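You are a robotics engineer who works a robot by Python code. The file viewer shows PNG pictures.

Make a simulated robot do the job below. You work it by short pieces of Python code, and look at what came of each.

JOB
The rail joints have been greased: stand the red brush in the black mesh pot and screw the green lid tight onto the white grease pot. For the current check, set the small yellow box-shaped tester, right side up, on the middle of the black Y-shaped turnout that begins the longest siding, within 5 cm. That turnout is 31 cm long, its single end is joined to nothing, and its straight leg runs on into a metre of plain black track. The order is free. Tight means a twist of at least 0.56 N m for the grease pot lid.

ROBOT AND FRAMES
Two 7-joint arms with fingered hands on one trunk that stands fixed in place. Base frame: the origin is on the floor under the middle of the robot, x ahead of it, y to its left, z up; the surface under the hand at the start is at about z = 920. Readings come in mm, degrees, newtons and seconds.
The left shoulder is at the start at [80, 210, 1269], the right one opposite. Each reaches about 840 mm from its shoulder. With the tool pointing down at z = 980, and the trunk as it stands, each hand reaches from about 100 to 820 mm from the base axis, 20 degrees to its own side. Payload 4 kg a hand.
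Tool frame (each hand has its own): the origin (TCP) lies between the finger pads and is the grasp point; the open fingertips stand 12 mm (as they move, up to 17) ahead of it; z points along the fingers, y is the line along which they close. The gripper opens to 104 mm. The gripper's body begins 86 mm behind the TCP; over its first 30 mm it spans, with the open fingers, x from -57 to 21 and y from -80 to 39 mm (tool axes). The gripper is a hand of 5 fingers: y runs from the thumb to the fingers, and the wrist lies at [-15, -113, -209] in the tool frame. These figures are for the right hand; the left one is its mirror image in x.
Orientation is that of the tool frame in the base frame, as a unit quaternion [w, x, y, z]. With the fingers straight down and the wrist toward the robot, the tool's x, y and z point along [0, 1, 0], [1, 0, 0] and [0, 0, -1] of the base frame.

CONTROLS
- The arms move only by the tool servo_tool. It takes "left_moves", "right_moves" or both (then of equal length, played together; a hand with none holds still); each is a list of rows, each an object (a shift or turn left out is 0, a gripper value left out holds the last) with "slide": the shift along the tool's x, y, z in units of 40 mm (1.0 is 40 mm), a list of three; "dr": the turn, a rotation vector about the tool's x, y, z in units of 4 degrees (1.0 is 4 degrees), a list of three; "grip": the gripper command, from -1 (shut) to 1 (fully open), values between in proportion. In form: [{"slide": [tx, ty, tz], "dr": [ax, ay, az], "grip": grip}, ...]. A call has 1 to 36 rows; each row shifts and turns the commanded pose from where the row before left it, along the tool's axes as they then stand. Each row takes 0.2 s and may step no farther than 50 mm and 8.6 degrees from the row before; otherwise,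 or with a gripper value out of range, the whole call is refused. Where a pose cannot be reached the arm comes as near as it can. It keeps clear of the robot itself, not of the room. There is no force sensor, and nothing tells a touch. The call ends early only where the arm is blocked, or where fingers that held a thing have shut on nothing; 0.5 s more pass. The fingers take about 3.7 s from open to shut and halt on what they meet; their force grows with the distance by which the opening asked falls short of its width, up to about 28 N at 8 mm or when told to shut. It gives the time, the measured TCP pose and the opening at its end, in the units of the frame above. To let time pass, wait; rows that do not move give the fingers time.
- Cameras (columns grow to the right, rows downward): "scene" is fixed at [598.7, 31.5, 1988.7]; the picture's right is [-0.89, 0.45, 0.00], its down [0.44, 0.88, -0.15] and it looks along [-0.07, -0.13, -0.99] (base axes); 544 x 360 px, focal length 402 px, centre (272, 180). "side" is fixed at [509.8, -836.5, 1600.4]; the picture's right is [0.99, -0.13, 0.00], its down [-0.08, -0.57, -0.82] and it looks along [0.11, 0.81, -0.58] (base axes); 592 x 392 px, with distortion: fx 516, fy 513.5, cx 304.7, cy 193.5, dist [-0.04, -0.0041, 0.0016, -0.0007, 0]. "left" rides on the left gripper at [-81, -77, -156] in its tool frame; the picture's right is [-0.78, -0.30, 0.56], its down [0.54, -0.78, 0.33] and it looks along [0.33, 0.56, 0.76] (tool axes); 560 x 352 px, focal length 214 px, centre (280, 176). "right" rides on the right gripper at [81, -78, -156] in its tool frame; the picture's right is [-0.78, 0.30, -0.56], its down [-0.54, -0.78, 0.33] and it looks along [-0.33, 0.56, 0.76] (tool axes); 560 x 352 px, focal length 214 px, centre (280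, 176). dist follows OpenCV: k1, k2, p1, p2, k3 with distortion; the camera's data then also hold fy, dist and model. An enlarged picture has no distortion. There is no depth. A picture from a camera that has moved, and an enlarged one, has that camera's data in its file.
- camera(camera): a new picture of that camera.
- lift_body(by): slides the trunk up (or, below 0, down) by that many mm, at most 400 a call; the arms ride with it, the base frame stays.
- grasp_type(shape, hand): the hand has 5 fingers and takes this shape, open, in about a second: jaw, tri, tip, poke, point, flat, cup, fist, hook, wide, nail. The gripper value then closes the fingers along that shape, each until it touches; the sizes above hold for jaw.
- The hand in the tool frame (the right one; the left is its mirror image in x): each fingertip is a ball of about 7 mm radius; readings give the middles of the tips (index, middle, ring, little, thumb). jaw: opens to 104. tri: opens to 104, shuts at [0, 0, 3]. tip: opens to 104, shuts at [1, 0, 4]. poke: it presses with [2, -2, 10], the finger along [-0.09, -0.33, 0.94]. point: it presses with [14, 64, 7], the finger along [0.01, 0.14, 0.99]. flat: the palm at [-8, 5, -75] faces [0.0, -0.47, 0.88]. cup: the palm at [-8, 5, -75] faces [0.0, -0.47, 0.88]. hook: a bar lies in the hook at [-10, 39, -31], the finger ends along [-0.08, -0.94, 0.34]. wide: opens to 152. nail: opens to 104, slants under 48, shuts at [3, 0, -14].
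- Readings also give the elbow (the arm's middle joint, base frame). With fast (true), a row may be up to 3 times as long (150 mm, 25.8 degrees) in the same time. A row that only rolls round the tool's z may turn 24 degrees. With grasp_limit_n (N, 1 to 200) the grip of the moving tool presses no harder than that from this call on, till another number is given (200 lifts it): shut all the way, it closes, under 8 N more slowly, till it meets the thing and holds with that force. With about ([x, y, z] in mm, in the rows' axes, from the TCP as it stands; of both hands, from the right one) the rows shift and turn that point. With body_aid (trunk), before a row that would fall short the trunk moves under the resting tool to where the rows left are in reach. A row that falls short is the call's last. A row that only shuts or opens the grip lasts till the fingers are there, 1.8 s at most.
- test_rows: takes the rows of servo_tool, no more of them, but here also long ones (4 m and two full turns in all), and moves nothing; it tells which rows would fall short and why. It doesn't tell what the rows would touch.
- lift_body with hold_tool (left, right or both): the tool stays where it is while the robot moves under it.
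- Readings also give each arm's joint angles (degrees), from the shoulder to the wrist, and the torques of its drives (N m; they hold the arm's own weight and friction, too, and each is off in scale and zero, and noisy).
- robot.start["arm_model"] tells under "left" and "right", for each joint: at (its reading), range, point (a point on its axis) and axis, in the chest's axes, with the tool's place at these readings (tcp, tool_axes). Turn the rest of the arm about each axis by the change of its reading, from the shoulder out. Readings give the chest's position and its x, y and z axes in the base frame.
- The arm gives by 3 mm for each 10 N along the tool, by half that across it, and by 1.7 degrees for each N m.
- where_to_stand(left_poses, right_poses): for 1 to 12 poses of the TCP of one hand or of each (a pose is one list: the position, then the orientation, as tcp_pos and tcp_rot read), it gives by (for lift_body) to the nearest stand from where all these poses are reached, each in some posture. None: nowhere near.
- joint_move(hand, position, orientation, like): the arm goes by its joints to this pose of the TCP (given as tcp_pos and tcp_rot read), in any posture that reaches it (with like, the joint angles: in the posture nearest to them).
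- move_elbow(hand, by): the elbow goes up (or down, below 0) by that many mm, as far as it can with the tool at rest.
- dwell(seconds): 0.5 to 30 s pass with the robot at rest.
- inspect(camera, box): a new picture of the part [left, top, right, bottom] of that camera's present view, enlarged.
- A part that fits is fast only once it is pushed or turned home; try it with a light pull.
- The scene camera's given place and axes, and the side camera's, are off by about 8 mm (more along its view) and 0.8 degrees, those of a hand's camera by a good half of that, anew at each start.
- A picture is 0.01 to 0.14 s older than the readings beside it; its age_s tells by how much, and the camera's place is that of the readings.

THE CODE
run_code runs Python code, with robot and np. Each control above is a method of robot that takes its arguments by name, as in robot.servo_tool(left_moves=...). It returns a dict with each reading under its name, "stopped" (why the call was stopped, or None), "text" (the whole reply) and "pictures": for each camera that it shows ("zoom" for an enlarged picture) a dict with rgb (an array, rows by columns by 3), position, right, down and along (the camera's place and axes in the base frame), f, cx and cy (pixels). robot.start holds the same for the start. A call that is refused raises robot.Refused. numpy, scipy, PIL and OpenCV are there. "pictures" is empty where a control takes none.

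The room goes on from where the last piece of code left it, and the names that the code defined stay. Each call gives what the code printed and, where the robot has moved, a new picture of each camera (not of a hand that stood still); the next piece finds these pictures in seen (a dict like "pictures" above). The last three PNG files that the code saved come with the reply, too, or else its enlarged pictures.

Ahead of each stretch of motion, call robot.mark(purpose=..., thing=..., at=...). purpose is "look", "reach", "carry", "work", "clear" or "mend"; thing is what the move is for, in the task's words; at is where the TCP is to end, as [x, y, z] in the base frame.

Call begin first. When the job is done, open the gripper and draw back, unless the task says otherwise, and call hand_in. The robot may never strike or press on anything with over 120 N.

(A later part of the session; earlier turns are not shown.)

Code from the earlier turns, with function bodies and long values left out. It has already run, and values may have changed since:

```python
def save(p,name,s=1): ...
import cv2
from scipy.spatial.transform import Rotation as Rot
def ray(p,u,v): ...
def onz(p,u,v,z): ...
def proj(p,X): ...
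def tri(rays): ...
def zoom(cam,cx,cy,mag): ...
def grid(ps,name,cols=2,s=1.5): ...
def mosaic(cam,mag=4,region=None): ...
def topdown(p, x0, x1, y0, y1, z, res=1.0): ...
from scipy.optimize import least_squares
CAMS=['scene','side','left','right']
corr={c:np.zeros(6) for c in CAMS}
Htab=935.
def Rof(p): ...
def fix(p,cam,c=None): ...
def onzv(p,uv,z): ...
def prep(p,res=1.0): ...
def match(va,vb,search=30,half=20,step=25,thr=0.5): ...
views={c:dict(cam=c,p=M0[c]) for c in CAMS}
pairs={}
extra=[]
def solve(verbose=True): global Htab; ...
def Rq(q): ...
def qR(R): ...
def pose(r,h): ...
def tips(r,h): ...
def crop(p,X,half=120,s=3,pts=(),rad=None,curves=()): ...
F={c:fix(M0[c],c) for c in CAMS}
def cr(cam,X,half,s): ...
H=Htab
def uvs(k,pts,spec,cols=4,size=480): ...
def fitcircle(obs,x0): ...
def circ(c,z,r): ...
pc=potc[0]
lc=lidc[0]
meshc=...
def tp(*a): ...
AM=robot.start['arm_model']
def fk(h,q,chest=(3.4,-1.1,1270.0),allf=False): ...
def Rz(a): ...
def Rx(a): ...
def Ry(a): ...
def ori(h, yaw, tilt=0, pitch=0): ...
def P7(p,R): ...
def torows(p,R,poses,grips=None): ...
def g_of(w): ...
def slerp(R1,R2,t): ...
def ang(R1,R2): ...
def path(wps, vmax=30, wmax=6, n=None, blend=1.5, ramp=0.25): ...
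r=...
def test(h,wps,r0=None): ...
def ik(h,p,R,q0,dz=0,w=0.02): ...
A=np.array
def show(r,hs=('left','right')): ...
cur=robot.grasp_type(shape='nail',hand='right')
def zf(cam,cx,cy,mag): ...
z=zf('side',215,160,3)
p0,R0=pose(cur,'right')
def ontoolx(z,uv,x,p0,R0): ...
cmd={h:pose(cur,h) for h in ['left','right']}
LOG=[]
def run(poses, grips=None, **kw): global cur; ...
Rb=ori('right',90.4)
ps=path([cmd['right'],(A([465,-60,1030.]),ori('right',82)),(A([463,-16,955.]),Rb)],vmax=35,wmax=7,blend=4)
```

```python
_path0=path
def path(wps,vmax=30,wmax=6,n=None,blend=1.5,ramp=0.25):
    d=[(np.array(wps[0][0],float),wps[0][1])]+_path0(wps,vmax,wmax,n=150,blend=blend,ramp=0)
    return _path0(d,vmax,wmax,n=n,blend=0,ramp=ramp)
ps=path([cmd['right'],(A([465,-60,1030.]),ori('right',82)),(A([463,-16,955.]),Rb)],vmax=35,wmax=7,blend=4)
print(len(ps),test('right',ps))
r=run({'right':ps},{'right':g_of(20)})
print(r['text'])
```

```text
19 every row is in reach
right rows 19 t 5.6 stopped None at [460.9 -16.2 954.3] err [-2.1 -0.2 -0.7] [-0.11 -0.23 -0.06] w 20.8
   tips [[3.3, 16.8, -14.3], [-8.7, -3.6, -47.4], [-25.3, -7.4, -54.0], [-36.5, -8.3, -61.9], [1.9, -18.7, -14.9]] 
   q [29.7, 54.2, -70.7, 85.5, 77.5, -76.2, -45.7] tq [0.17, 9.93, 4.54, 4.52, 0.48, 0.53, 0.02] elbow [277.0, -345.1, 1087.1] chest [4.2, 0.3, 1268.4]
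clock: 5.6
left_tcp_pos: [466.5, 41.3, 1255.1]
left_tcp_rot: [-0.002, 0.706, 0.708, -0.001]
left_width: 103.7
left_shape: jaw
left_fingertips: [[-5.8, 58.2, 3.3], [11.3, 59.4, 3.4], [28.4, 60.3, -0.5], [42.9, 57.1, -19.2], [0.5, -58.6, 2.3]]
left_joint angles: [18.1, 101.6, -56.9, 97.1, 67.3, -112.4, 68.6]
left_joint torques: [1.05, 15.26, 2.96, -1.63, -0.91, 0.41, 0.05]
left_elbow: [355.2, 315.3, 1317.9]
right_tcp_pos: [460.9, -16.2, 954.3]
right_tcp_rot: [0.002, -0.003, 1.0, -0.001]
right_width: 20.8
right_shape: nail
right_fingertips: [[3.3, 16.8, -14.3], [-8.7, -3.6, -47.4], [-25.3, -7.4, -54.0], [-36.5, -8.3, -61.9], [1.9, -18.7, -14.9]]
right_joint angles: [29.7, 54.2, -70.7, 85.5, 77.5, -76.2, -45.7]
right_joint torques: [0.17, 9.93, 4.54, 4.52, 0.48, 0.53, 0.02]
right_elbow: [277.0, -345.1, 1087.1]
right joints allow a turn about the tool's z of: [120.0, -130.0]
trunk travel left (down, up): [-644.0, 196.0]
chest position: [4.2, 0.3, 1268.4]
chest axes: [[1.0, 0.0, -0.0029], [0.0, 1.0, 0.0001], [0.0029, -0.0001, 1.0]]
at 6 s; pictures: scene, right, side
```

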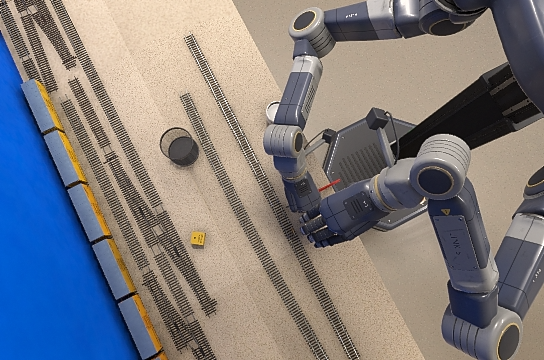

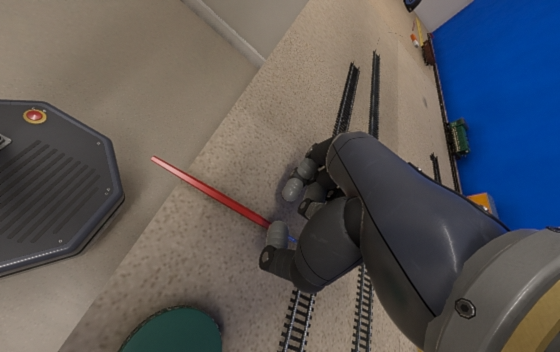

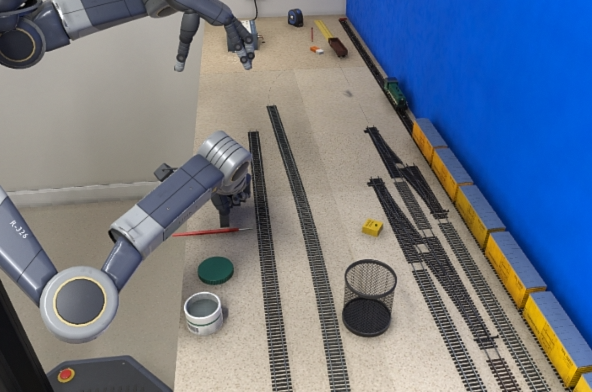

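```python
def fixv(v,c=None,e=None):
    c=corr[v['cam']] if c is None else c
    e=v.get('e',np.zeros(6)) if e is None else e
    return fix(v['p'],v['cam'],c+e)
def solve(verbose=True):
    global Htab
    hv=[k for k,v in views.items() if v['cam'] in('left','right')]
    def unpack(x): return {c:x[6*i:6*i+6] for i,c in enumerate(CAMS)},x[24],{k:x[25+6*i:31+6*i] for i,k in enumerate(hv)}
    def f(x,parts=False):
        cs,h,es=unpack(x); out=[];P={}
        fx={k:fixv(v,cs[v['cam']],es.get(k,np.zeros(6))) for k,v in views.items()}
        for (a,b),m in pairs.items():
            if len(m)<4: continue
            d=(onzv(fx[a],m[:,:2],h)-onzv(fx[b],m[:,2:4],h))[:,:2]
            P[(a,b)]=d
            n=np.linalg.norm(d,axis=1,keepdims=True)
            out.append((d/np.sqrt(1+n*n/0.25)/0.2*min(1,np.sqrt(30/len(m)))).ravel())
        for k,uv,X,s in extra:
            v=views[k]; o,d=ray(fixv(v,cs[v['cam']],np.zeros(6)),*uv); e=(X-o)-d*((X-o)@d); out.append(e/s)
        for c in CAMS:
            k=1 if c in('scene','side') else 0.55
            out.append(cs[c]/(k*np.array([5,5,8,0.5,0.5,0.5])))
        for k in hv: out.append(es[k]/np.array([.6,.6,.6,.12,.12,.12]))
        out.append([(h-921)/10])
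        return P if parts else np.concatenate(out)
    x0=np.r_[np.concatenate([corr[c] for c in CAMS]),Htab,np.concatenate([views[k].get('e',np.zeros(6)) for k in hv])]
    s=least_squares(f,x0,x_scale='jac')
    cs,h,es=unpack(s.x); sd=np.sqrt(np.diag(np.linalg.inv(s.jac.T@s.jac)))
    for c in CAMS: corr[c]=cs[c].copy()
    for k in hv: views[k]['e']=es[k].copy()
    Htab=h
    if verbose:
        for i,c in enumerate(CAMS): print(c,np.round(cs[c],2),np.round(sd[6*i:6*i+6],2))
        print('H',round(h,2),round(sd[24],2))
        for k in hv: print(k,np.round(es[k],2))
        print([(k,len(d),float(np.round(np.median(np.linalg.norm(d,axis=1)),2))) for k,d in f(s.x,True).items()])
def addview(name,cam,mag=2):
    views[name]=dict(cam=cam,p=mosaic(cam,mag),r=cur)
    for o in ['scene','side']:
        pairs[(o,name)]=match(views[o],views[name],search=8,half=14,step=16)
addview('r1','right'); solve()
def refit():
    global F,H,pc,lc,mc
    F={c:fixv(views[c]) for c in CAMS}; H=Htab
    pc=fitcircle([(F[c],uv) for c,uv in OBS['pot']],[430,-260,970,30])[0]
    lc=fitcircle([(F[c],uv) for c,uv in OBS['lid']],[448,-140,935,32])[0]
    print('H',H,'pot',np.round(pc,1),'lid',np.round(lc,1))
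    for k in PTS: PT[k]=tri([ray(F[c],*uv) for c,uv in PTS[k]])[0]; print(k,np.round(PT[k],1))
OBS={'pot':[(c,proj(F[c],circ(pc,pc[2],pc[3])[::10])) for c in ['scene','side','right']],'lid':[(c,proj(F[c],circ(lc,lc[2],lc[3])[::10])) for c in CAMS]}
PT={}
PTS={k:[(c,proj(F[c],X)) for c in ['scene','side']] for k,X in dict(bend=[352,-16.7,H+3.7],btip=[517,-15.6,H+3.7],mesh=meshc[0][:3],tester=[753.6,-47.5,937.6],target=[814.5,-8,H+4.3]).items()}
refit()
v=fix(views['r1']['p'],'right')
tr=tips(cur,'right'); print(tr[[0,4]])
grid([crop(v,A([440,-16,935.]),200,2,tr[[0,4]],7,curves=[A([PT['bend'],PT['btip']]),circ(lc,lc[2],lc[3])]),crop(zf('side',225,215,6),A([460,-16,950.]),200,2,tr[[0,4]],7,curves=[A([PT['bend'],PT['btip']])])],'a.png',2,1)
```

```text
scene [ 0.57  5.57  7.57 -0.19  0.92  0.23] [0.81 0.71 1.33 0.03 0.04 0.08]
side [ 0.62  4.61  7.09 -0.23 -0.15 -0.35] [1.07 0.54 1.31 0.01 0.07 0.05]
left [-1.18 -1.51  2.82 -0.01 -0.16 -0.52] [0.54 0.53 0.75 0.11 0.11 0.12]
right [ 2.6  -0.5   4.55 -0.1  -0.21 -0.22] [0.43 0.43 0.62 0.09 0.08 0.1 ]
H 921.49 0.86
left [-0.3  -0.16 -0.11  0.01 -0.07 -0.1 ]
right [ 0.12  0.02  0.53 -0.02 -0.05 -0.05]
r1 [-0.59  0.27 -0.64 -0.05 -0.07  0.02]
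[(('scene', 'side'), 110, 0.04), (('scene', 'left'), 136, 0.03), (('scene', 'right'), 150, 0.03), (('left', 'right'), 72, 0.04), (('side', 'right'), 66, 0.04), (('side', 'left'), 111, 0.05), (('scene', 'r1'), 137, 0.04), (('side', 'r1'), 252, 0.11)]
H 921.487210300036 pot [ 423.3 -247.6  964.6   29.2] lid [ 439.7 -130.   932.8   32.2]
bend [352.2 -15.6 925.2]
btip [517.3 -14.8 925.2]
mesh [ 689.7 -271.8 1017.6]
tester [754.1 -47.1 937.3]
target [815.1  -7.7 925.8]
[[ 4.57442069e+02  6.08279084e-01  9.68552876e+02]
 [ 4.59052484e+02 -3.48814127e+01  9.69229886e+02]]
at 6 s; pictures: a.png
```

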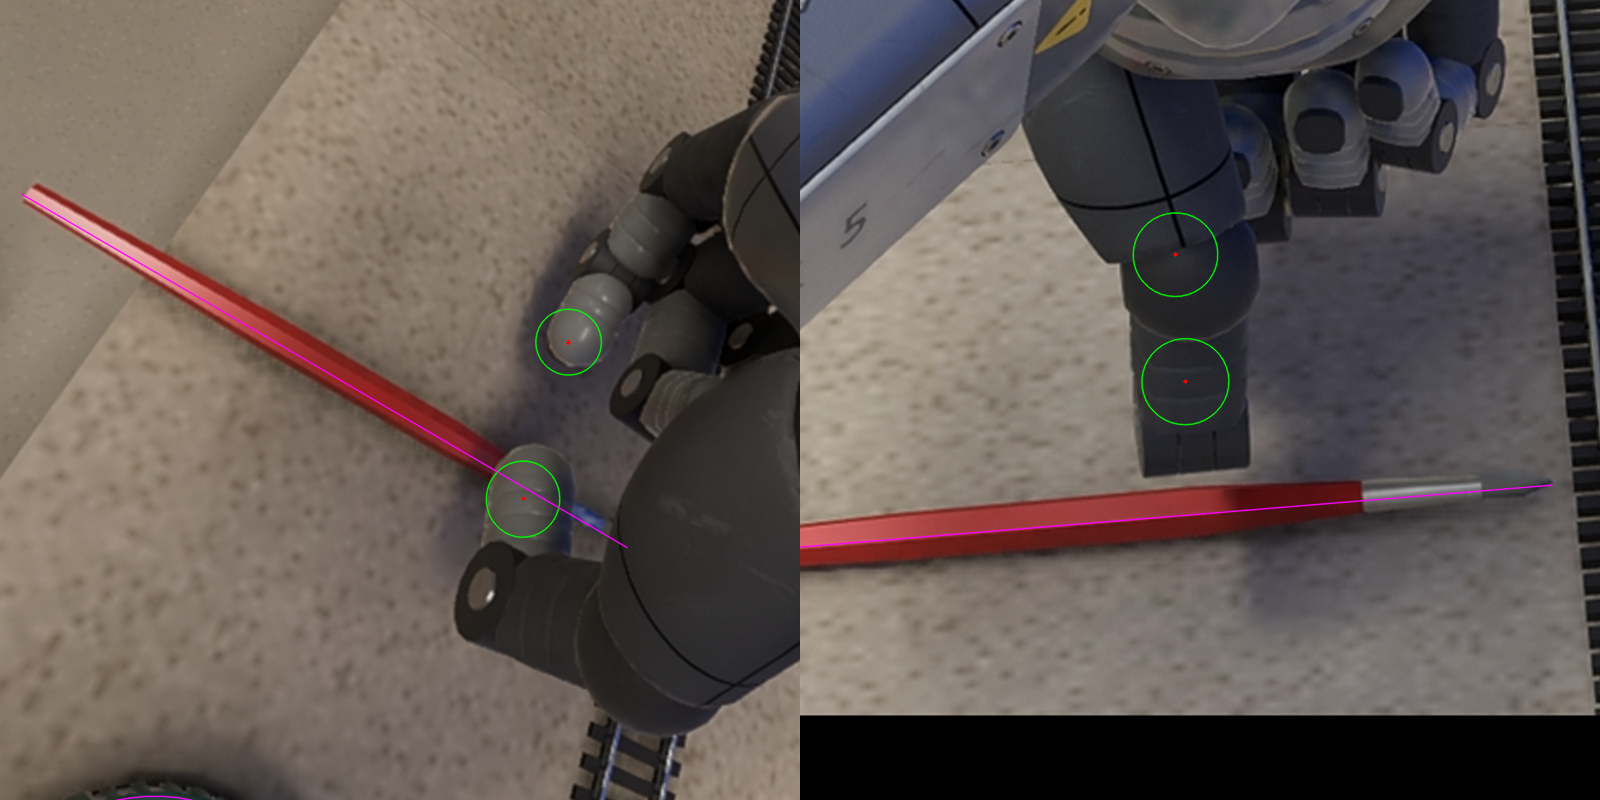

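```python
def sync(h,k=0.6):
    p,R=pose(cur,h); cmd[h]=(cmd[h][0]+k*(p-cmd[h][0]),slerp(cmd[h][1],R,k))
sync('right')
ps=path([cmd['right'],(A([461.5,-14.5,914.3]),Rb)],vmax=9)
r=run({'right':ps})
def look(cam,X,mag):
    base=fix(robot.camera(camera=cam)['pictures'][cam],cam)
    u=proj(base,X); return zf(cam,u[0],u[1],mag)
grid([look('right',[459,-15,928],4),look('side',[459,-25,935],6)],'a.png',2,1.5)
```

```text
right rows 6 t 7.1 stopped None at [461.5 -13.9 915.7] err [0.  0.6 1.4] [-0.11 -0.    0.06] w 20.8
   tips [[3.3, 16.8, -14.3], [-8.7, -3.6, -47.4], [-25.3, -7.4, -54.0], [-36.5, -8.3, -61.9], [1.9, -18.7, -14.9]] 
   q [29.8, 50.7, -73.4, 81.9, 75.7, -72.3, -49.7] tq [-0.22, 9.66, 4.65, 4.22, 0.68, 0.58, 0.03] elbow [266.8, -338.3, 1076.5] chest [4.2, 0.3, 1268.6]
at 7 s; pictures: scene, right, side, a.png
```

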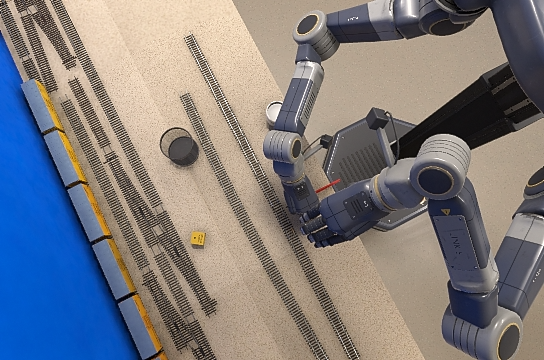

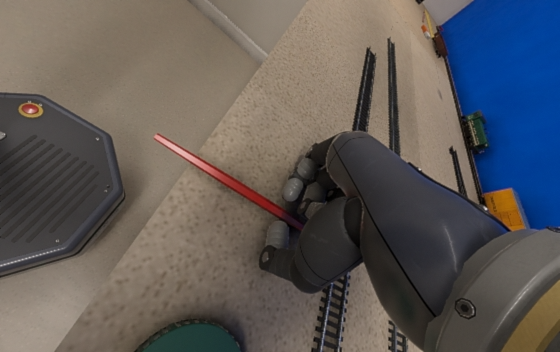

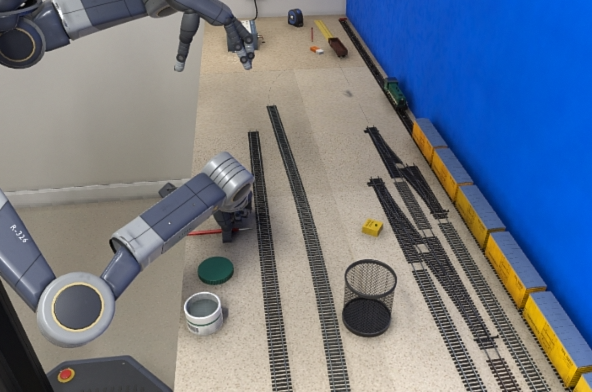

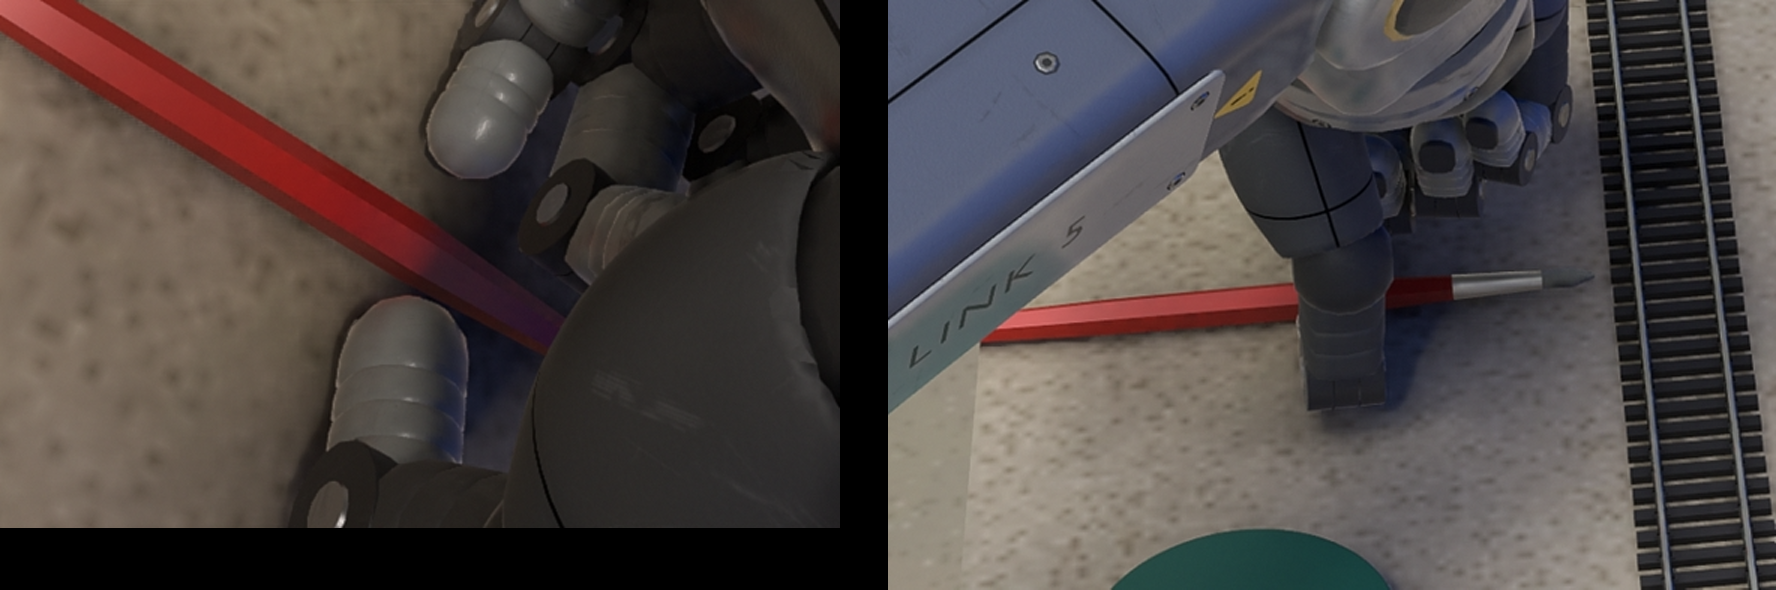

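```python
def vispose(h,mag=2,ref=('scene','side')):
    # TCP pose as seen by the hand camera against the board
    v=dict(cam=h,p=mosaic(h,mag)); X=[];uv=[]
    for o in ref:
        m=match(views[o],v,search=8,half=14,step=14)
        if len(m): X.append(onzv(F[o],m[:,:2],Htab)); uv.append(m[:,2:4])
    X=np.vstack(X);uv=np.vstack(uv)
    s=least_squares(lambda e:np.r_[(onzv(fixv(v,None,e),uv,Htab)-X)[:,:2].ravel()/0.2,e/A([3,3,3,.6,.6,.6])],np.zeros(6),loss='soft_l1')
    a=fix(v['p'],h);b=fixv(v,None,s.x); dR=Rof(b)@Rof(a).T
    p,R=pose(cur,h); p2=b['position']+dR@(p-a['position'])
    print('vis',h,len(X),np.round(p2,1),'diff',np.round(p2-p,1),np.round(np.degrees(Rot.from_matrix(dR).as_rotvec()),2))
    return p2,dR@R,b
_=vispose('right')
p,R=cmd['right']
r=run({'right':[(p+[0,-0.2,-1.2],R),(p+[0,-0.3,-2.2],R)]})
_=vispose('right')
```

```text
vis right 253 [461.  -16.1 915. ] diff [-0.5 -2.2 -0.7] [-0.21  0.03  0.02]
right rows 2 t 8.0 stopped None at [462.7 -14.1 912.3] err [1.2 0.7 0.2] [-0.11 -0.   -0.06] w 20.8
   tips [[3.3, 16.8, -14.3], [-8.7, -3.6, -47.4], [-25.3, -7.4, -54.0], [-36.5, -8.3, -61.9], [1.9, -18.7, -14.9]] 
   q [29.9, 50.4, -73.5, 81.6, 75.6, -72.1, -50.1] tq [-0.1, 9.87, 4.42, 4.26, 0.57, 0.44, 0.01] elbow [266.6, -341.6, 1074.1] chest [4.1, 0.2, 1268.6]
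vis right 506 [462.8 -14.6 912. ] diff [ 0.1 -0.5 -0.3] [-0.19  0.01  0.12]
at 8 s; pictures: scene, side, 203_zoom.png, 204_zoom.png, 205_zoom.png
```

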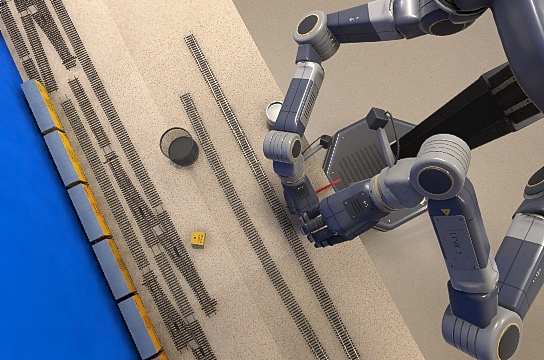

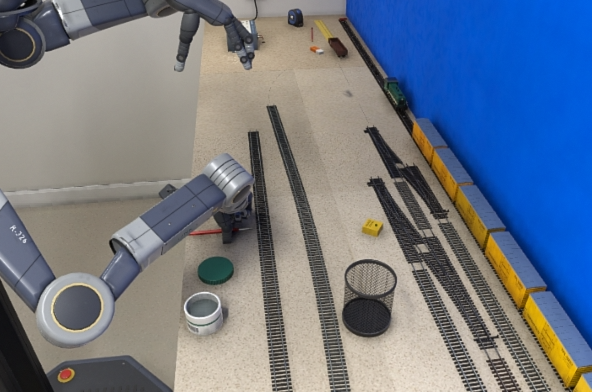

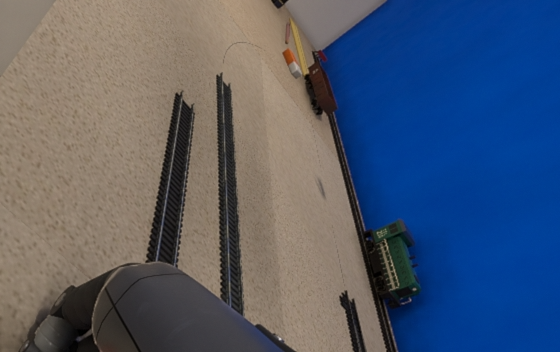

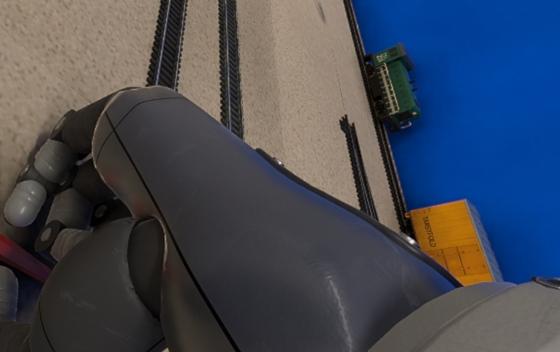

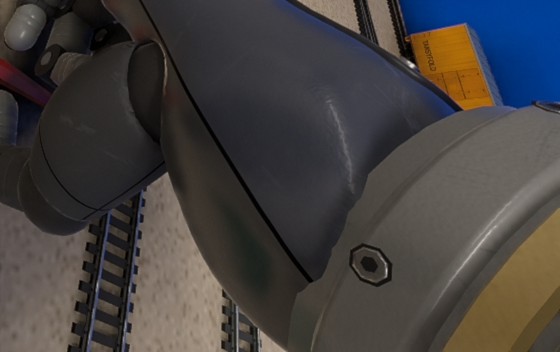

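```python
zs=[look('right',[459,-15,928],4),look('left',[459,-15,928],6),look('side',[459,-25,935],6),look('scene',[459,-25,935],6)]
grid(zs,'a.png',2,1.5)
```

```text
at 8 s; pictures: a.png
```

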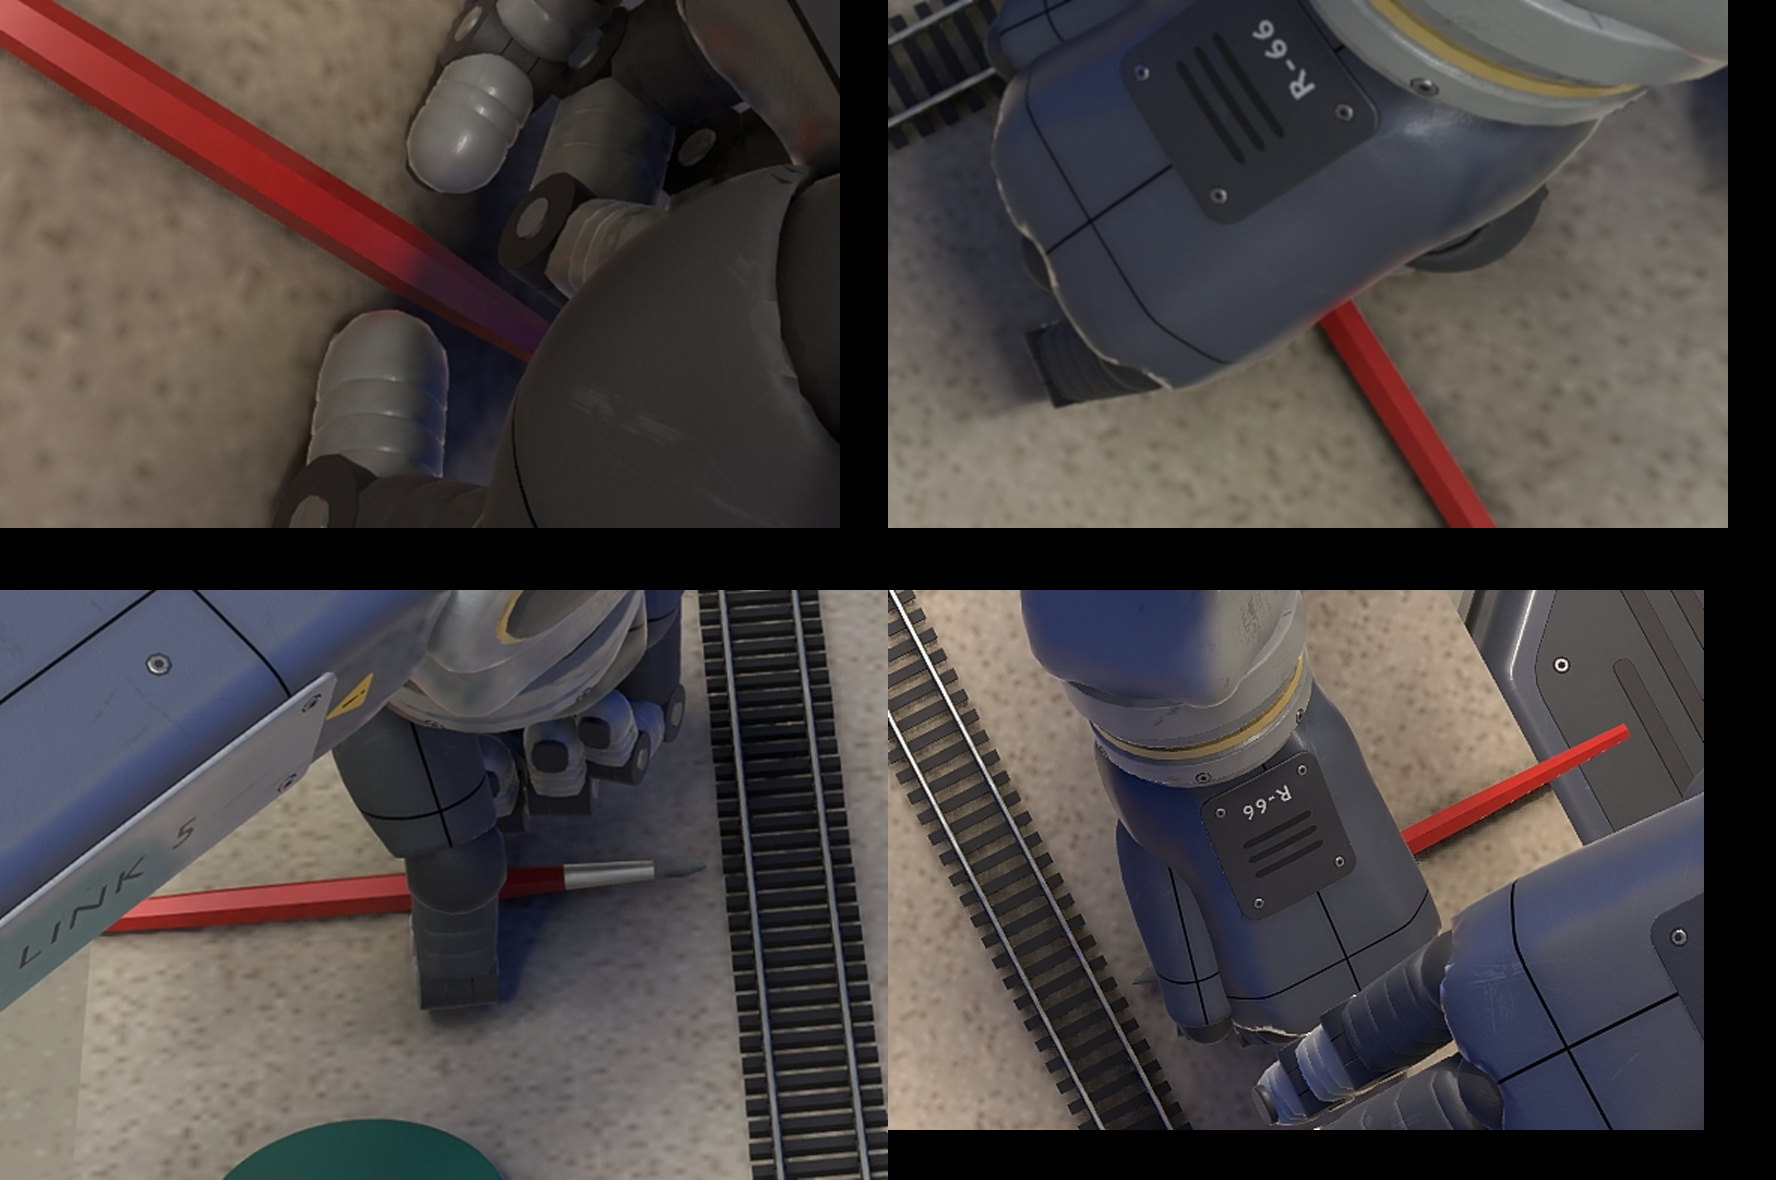

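```python
sync('right');p,R=cmd['right']
r=run({'right':[(p+[0,0,-1.6],R)]})
_=vispose('right')
grid([look('right',[459,-15,928],4),look('side',[459,-25,935],6)],'a.png',2,1.5)
```

```text
right rows 1 t 8.6 stopped None at [461.5 -13.5 912.4] err [-0.7  0.9  1.8] [ 0.18 -0.11 -0.02] w 20.8
   tips [[3.3, 16.8, -14.3], [-8.7, -3.6, -47.4], [-25.3, -7.4, -54.0], [-36.5, -8.3, -61.9], [1.9, -18.7, -14.9]] 
   q [30.0, 50.2, -73.5, 81.7, 75.5, -71.9, -50.1] tq [0.21, 8.39, 2.94, 3.7, 0.34, -0.15, 0.03] elbow [266.7, -340.6, 1074.1] chest [4.0, 0.4, 1268.7]
vis right 517 [461.3 -14.8 912.7] diff [-0.2 -1.3  0.3] [-0.15  0.1   0.04]
at 9 s; pictures: scene, side, a.png
```

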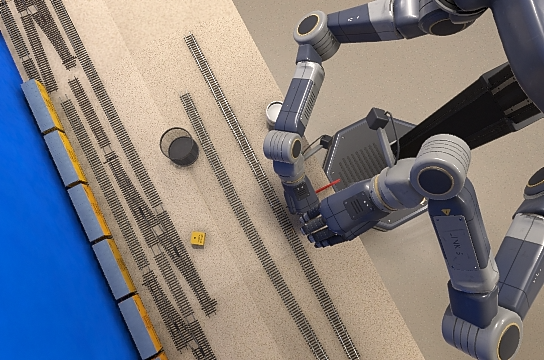

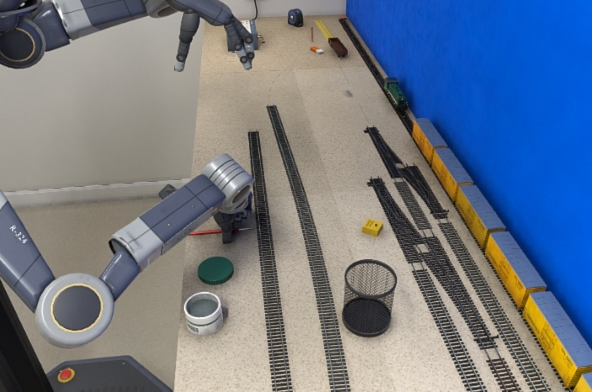

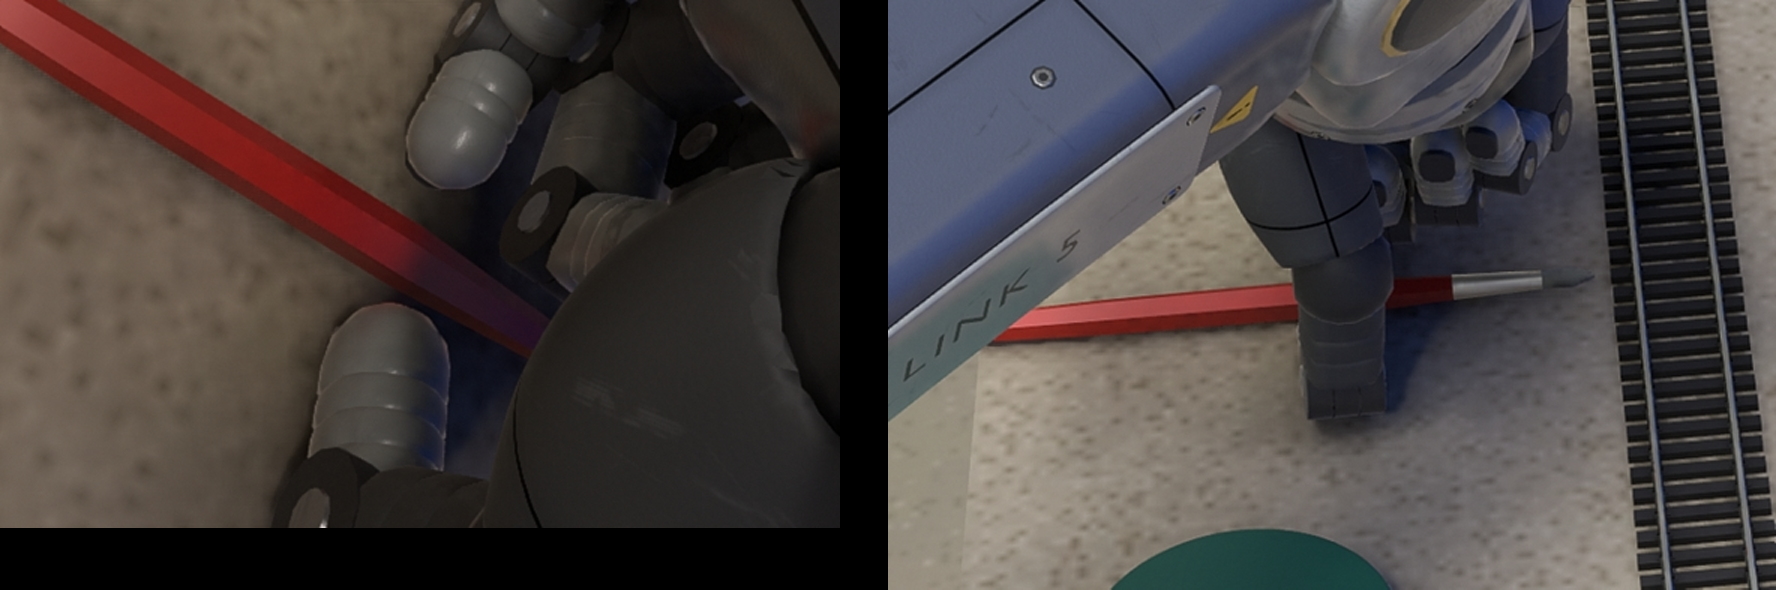

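```python
r=run({'right':[cmd['right']]},{'right':-1},grasp_limit_n=5)
print(r['text'][:300])
grid([look('right',[459,-15,928],4),look('side',[459,-25,935],6)],'a.png',2,1.5)
```

```text
right rows 1 t 10.1 stopped None at [460.5 -12.8 912.9] err [-1.7  1.6  2.3] [ 0.18 -0.11 -0.02] w 7.4
   tips [[3.5, 9.7, -14.9], [-8.4, -4.3, -51.3], [-24.6, -6.5, -58.8], [-36.2, -7.5, -65.5], [2.7, -11.1, -16.7]] 
   q [30.0, 50.2, -73.6, 81.8, 75.5, -72.0, -50.1] tq [0.27, 9.13, 3.92, 3.46, 0.17, 0.04, -0.03] elbow [266.7, -340.6, 1074.1] chest [4.0, 0.4, 1268.6]
clock: 10.1
left_tcp_pos: [466.5, 41.4, 1255.0]
left_tcp_rot: [-0.002, 0.706, 0.708, -0.001]
left_width: 103.7
left_shape: jaw
left_fingertips: [[-5.8, 58.2, 3.3], [11.3, 59.4, 3.4], [28.4, 60.3, -0.5], [42.9, 57.1, -19.2], [0.5, -58.6, 2.3]]
left_joint angles: [18.1, 101.5, -56.9, 97.0, 67.3, -112.
at 10 s; pictures: scene, right, side, a.png
```

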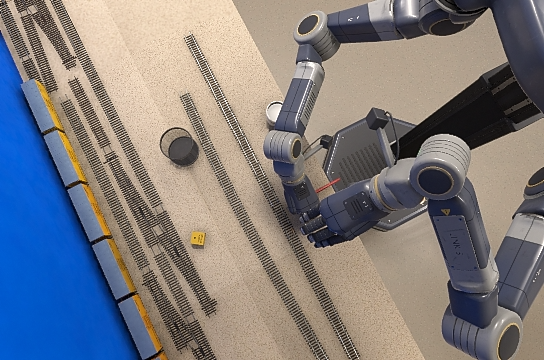

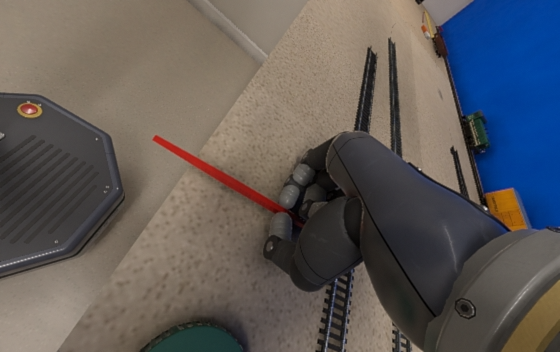

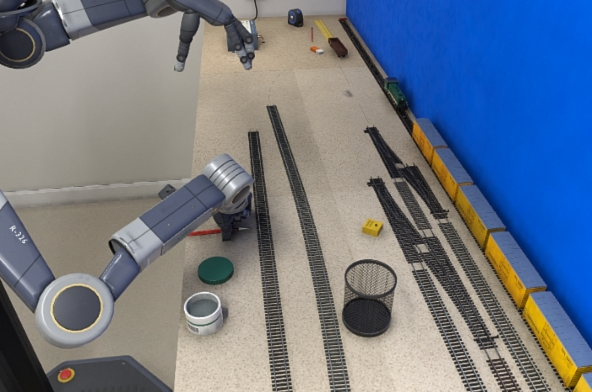

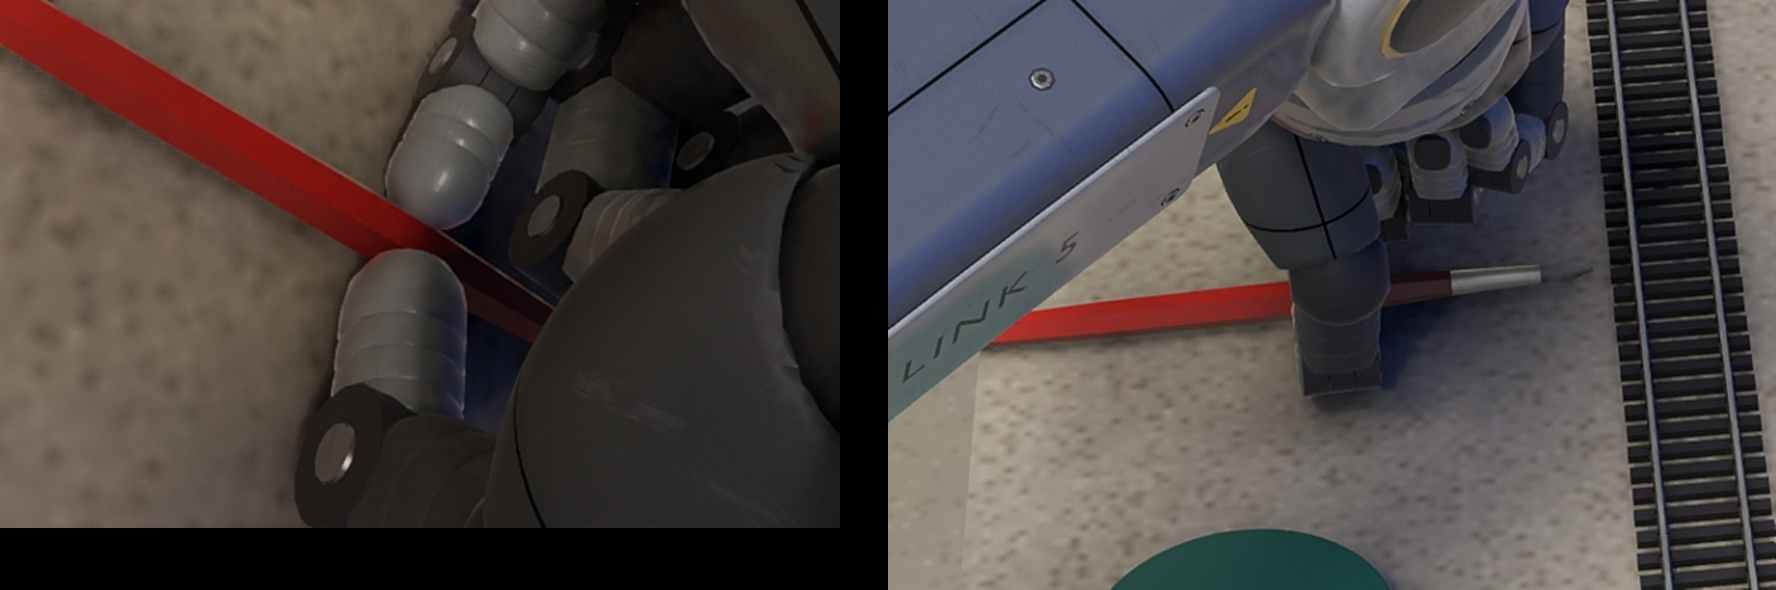

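```python
robot.mark(purpose='carry',thing='red brush',at=[720,-272,1030])
p,R=cmd['right']
r=run({'right':[(p+[0,0,z],R) for z in (5,13,21,29,37)]})
pv,Rv,cv_=vispose('right')
zs=[zf('right',225,185,3),look('side',[440,-15,960],5),look('left',[400,-15,960],5),look('scene',[400,-15,960],6)]
grid(zs,'a.png',2,1.5)
```

```text
right rows 5 t 11.4 stopped None at [460.1 -14.6 946.7] err [-2.1 -0.2 -0.9] [ 0.07 -0.11 -0.02] w 5.3
   tips [[3.9, 7.8, -14.1], [-8.2, -3.3, -57.3], [-25.7, -5.9, -64.1], [-36.1, -5.8, -69.0], [1.5, -10.5, -16.7]] 
   q [29.5, 53.3, -71.0, 84.8, 76.9, -75.6, -46.4] tq [-0.48, 10.27, 4.97, 3.58, 0.63, 0.47, -0.01] elbow [279.2, -341.4, 1084.9] chest [4.2, 0.3, 1268.6]
vis right 450 [460.5 -15.6 945.6] diff [ 0.4 -1.  -1.1] [-0.11  0.03  0.02]
at 11 s; pictures: scene, right, side, a.png
```

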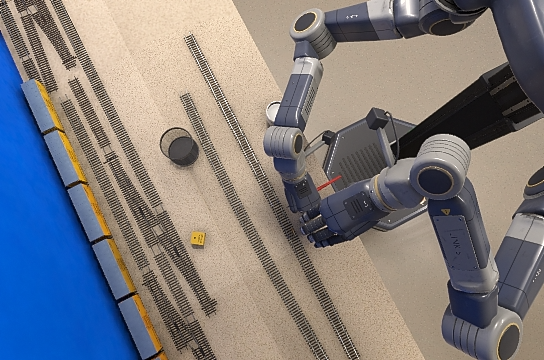

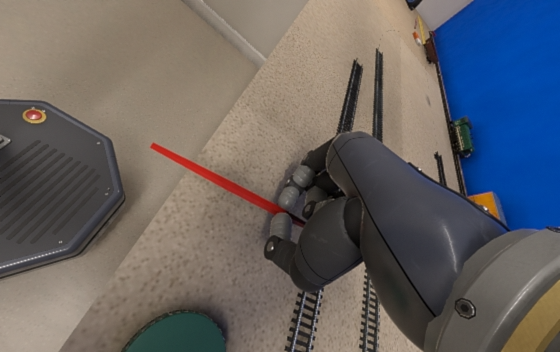

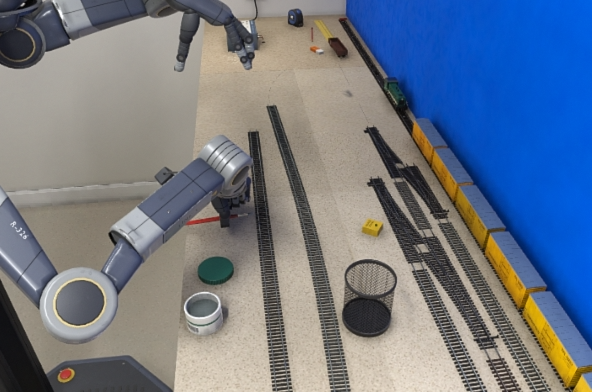

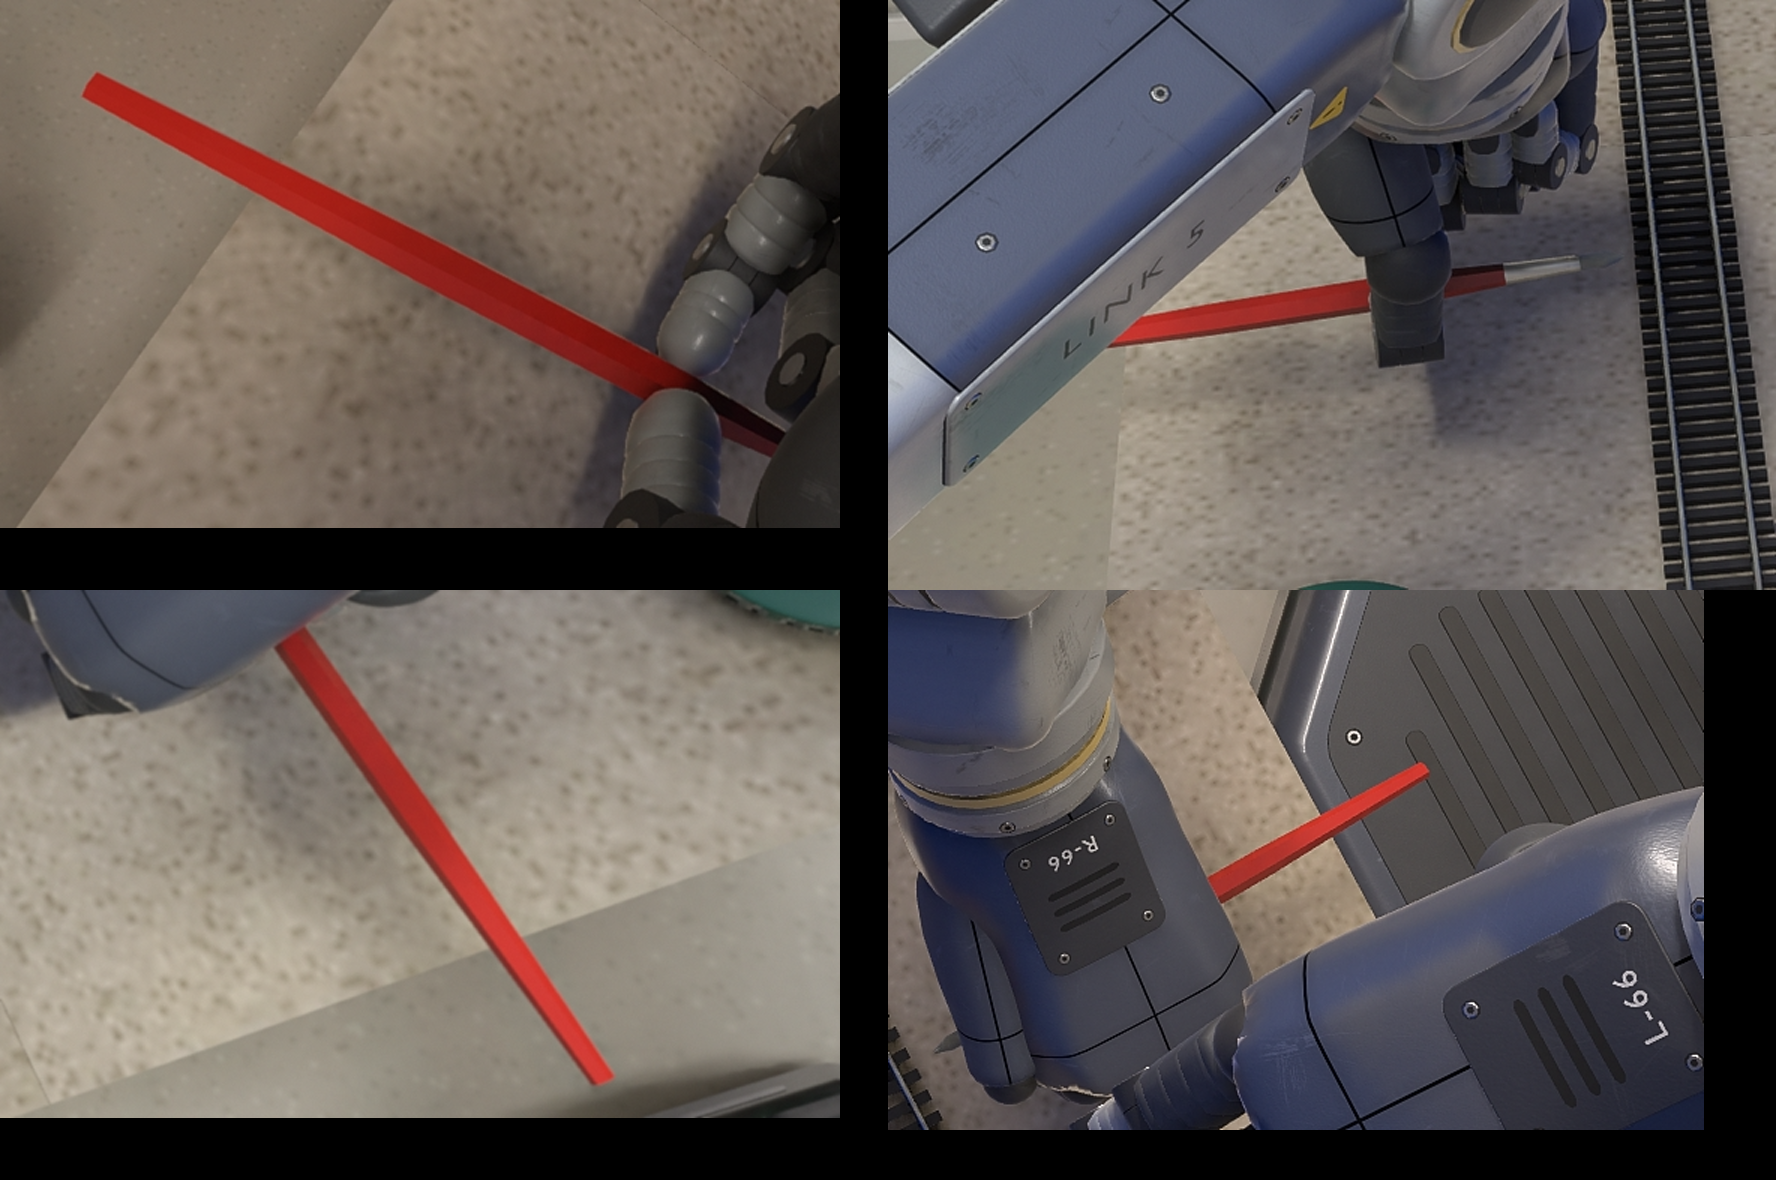

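```python
def gp(zs,*a,s=1.5,cols=2):
    w=max(int(round(z['rgb'].shape[1]*s)) for z in zs);h=max(int(round(z['rgb'].shape[0]*s)) for z in zs)
    return tri([ray(zs[k],(u-(k%cols)*w+0.5)/s-0.5,(v-(k//cols)*h+0.5)/s-0.5) for k,(u,v) in a])
e=gp(zs,(0,(91,84)),(2,(604,1081)),(3,(1426,769))); t=gp(zs,(1,(1622,258)),(3,(932,1052)))
print(e,t,np.linalg.norm(e[0]-t[0]))
e_t=Rv.T@(e[0]-pv); t_t=Rv.T@(t[0]-pv); print(e_t,t_t)
Rm=ori('right',62,-75)
dirb=Rm@(t_t-e_t);dirb/=np.linalg.norm(dirb); print(dirb)
mc=PT['mesh']; dh=dirb*[1,1,0]/np.linalg.norm(dirb[:2])
endf=A([mc[0],mc[1],H+5])-dh*10
pf=endf-Rm@e_t; print(pf)
pa=pf+[0,0,112]
p,R=cmd['right']
ps=path([(p,R),(p+[25,-15,70],ori('right',88,-10)),(pa+[-50,40,15],ori('right',66,-66)),(pa,Rm)],vmax=26,wmax=5,blend=3)
print(len(ps),test('right',ps+[(pf,Rm)]))
for a,b in ps: print(np.round(a),np.round(a+b@e_t),np.round(a+b@[81,-78,-156]),np.round(a+b@[-15,-113,-209]))
```

```text
(array([352.98173772, -21.40515286, 956.83165623]), [0.1482365184120757, 0.4072810215378426, 0.3562837871358062]) (array([517.43897666, -12.92839442, 962.8349168 ]), [0.5117035147602316, 0.5117035147601453]) 164.78494473196193
[107.58464275  -5.09974362 -11.37336635] [-56.93206172   2.32200257 -17.13961668]
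[ 0.21945234 -0.06567508  0.97341022]
[ 716.84544386 -282.666884   1027.46235143]
23 every row is in reach
[463. -15. 950.] [355. -20. 961.] [ 382.  -93. 1105.] [ 477. -127. 1159.]
[465. -16. 956.] [357. -21. 965.] [ 381.  -94. 1110.] [ 476. -129. 1165.]
[469. -18. 966.] [361. -23. 973.] [ 380.  -96. 1118.] [ 474. -131. 1176.]
[474. -21. 981.] [366. -25. 983.] [ 379.  -98. 1130.] [ 470. -134. 1190.]
[482. -27. 998.] [374. -30. 995.] [ 379. -102. 1142.] [ 466. -139. 1208.]
[ 494.  -39. 1016.] [ 386.  -39. 1005.] [ 379. -110. 1153.] [ 461. -149. 1225.]
[ 508.  -55. 1031.] [ 401.  -52. 1012.] [ 381. -120. 1160.] [ 455. -160. 1238.]
[ 522.  -71. 1044.] [ 418.  -66. 1017.] [ 384. -131. 1163.] [ 451. -171. 1248.]
[ 537.  -89. 1056.] [ 435.  -81. 1020.] [ 388. -142. 1165.] [ 447. -183. 1255.]
[ 552. -106. 1067.] [ 454.  -97. 1023.] [ 393. -154. 1165.] [ 444. -194. 1260.]
[ 567. -124. 1078.] [ 473. -112. 1027.] [ 400. -165. 1164.] [ 441. -204. 1264.]
[ 582. -142. 1090.] [ 492. -128. 1030.] [ 407. -176. 1162.] [ 439. -215. 1266.]
[ 597. -159. 1101.] [ 512. -144. 1035.] [ 416. -187. 1160.] [ 439. -225. 1266.]
[ 611. -177. 1112.] [ 533. -161. 1039.] [ 426. -199. 1157.] [ 439. -235. 1266.]
[ 626. -195. 1124.] [ 555. -178. 1044.] [ 437. -210. 1154.] [ 441. -245. 1264.]
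[ 642. -212. 1134.] [ 577. -195. 1049.] [ 450. -222. 1150.] [ 444. -254. 1260.]
[ 658. -230. 1142.] [ 601. -213. 1052.] [ 466. -234. 1143.] [ 450. -264. 1253.]
[ 675. -247. 1148.] [ 624. -231. 1053.] [ 483. -246. 1135.] [ 459. -272. 1244.]
[ 690. -261. 1148.] [ 645. -245. 1050.] [ 499. -255. 1125.] [ 468. -279. 1233.]
[ 702. -270. 1144.] [ 660. -255. 1045.] [ 512. -262. 1115.] [ 477. -284. 1222.]
[ 710. -277. 1142.] [ 671. -263. 1041.] [ 521. -267. 1107.] [ 484. -287. 1214.]
[ 715. -281. 1140.] [ 678. -267. 1039.] [ 527. -270. 1103.] [ 488. -289. 1210.]
[ 717. -283. 1139.] [ 680. -269. 1038.] [ 529. -271. 1102.] [ 489. -289. 1208.]
at 11 s; pictures: scene, side
```

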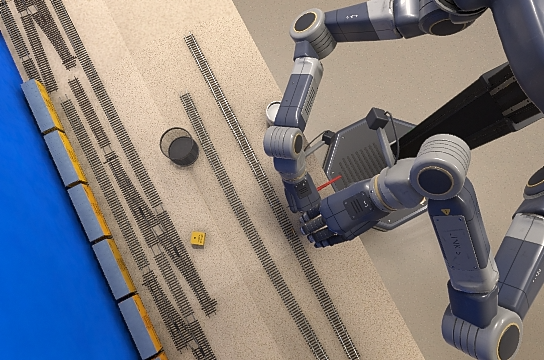

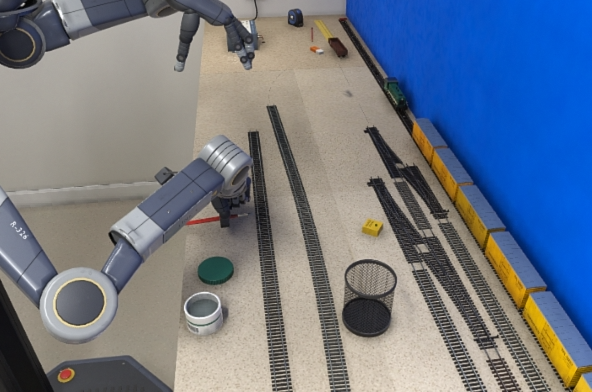

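```python
sync('right')
r=run({'right':ps})
zs=[zf('right',225,185,2.5),look('side',[695,-272,1080],2.5),look('left',[690,-272,1060],3),look('scene',[690,-272,1060],4)]
grid(zs,'a.png',2,1.5)
```

```text
right rows 23 t 16.3 stopped None at [ 718.3 -283.  1138.6] err [ 1.5 -0.3 -0.9] [-0.1   0.34  0.3 ] w 4.1
   tips [[3.9, 7.8, -14.1], [-8.2, -3.3, -57.3], [-24.8, -5.4, -63.8], [-36.1, -5.8, -69.0], [3.3, -10.6, -14.8]] 
   q [48.4, 57.8, -63.4, 84.2, 32.2, -32.9, -60.7] tq [0.39, 11.32, 5.29, 4.75, -0.28, 1.25, 0.04] elbow [232.1, -407.5, 1102.3] chest [3.6, -1.3, 1268.2]
at 16 s; pictures: scene, right, side, a.png
```

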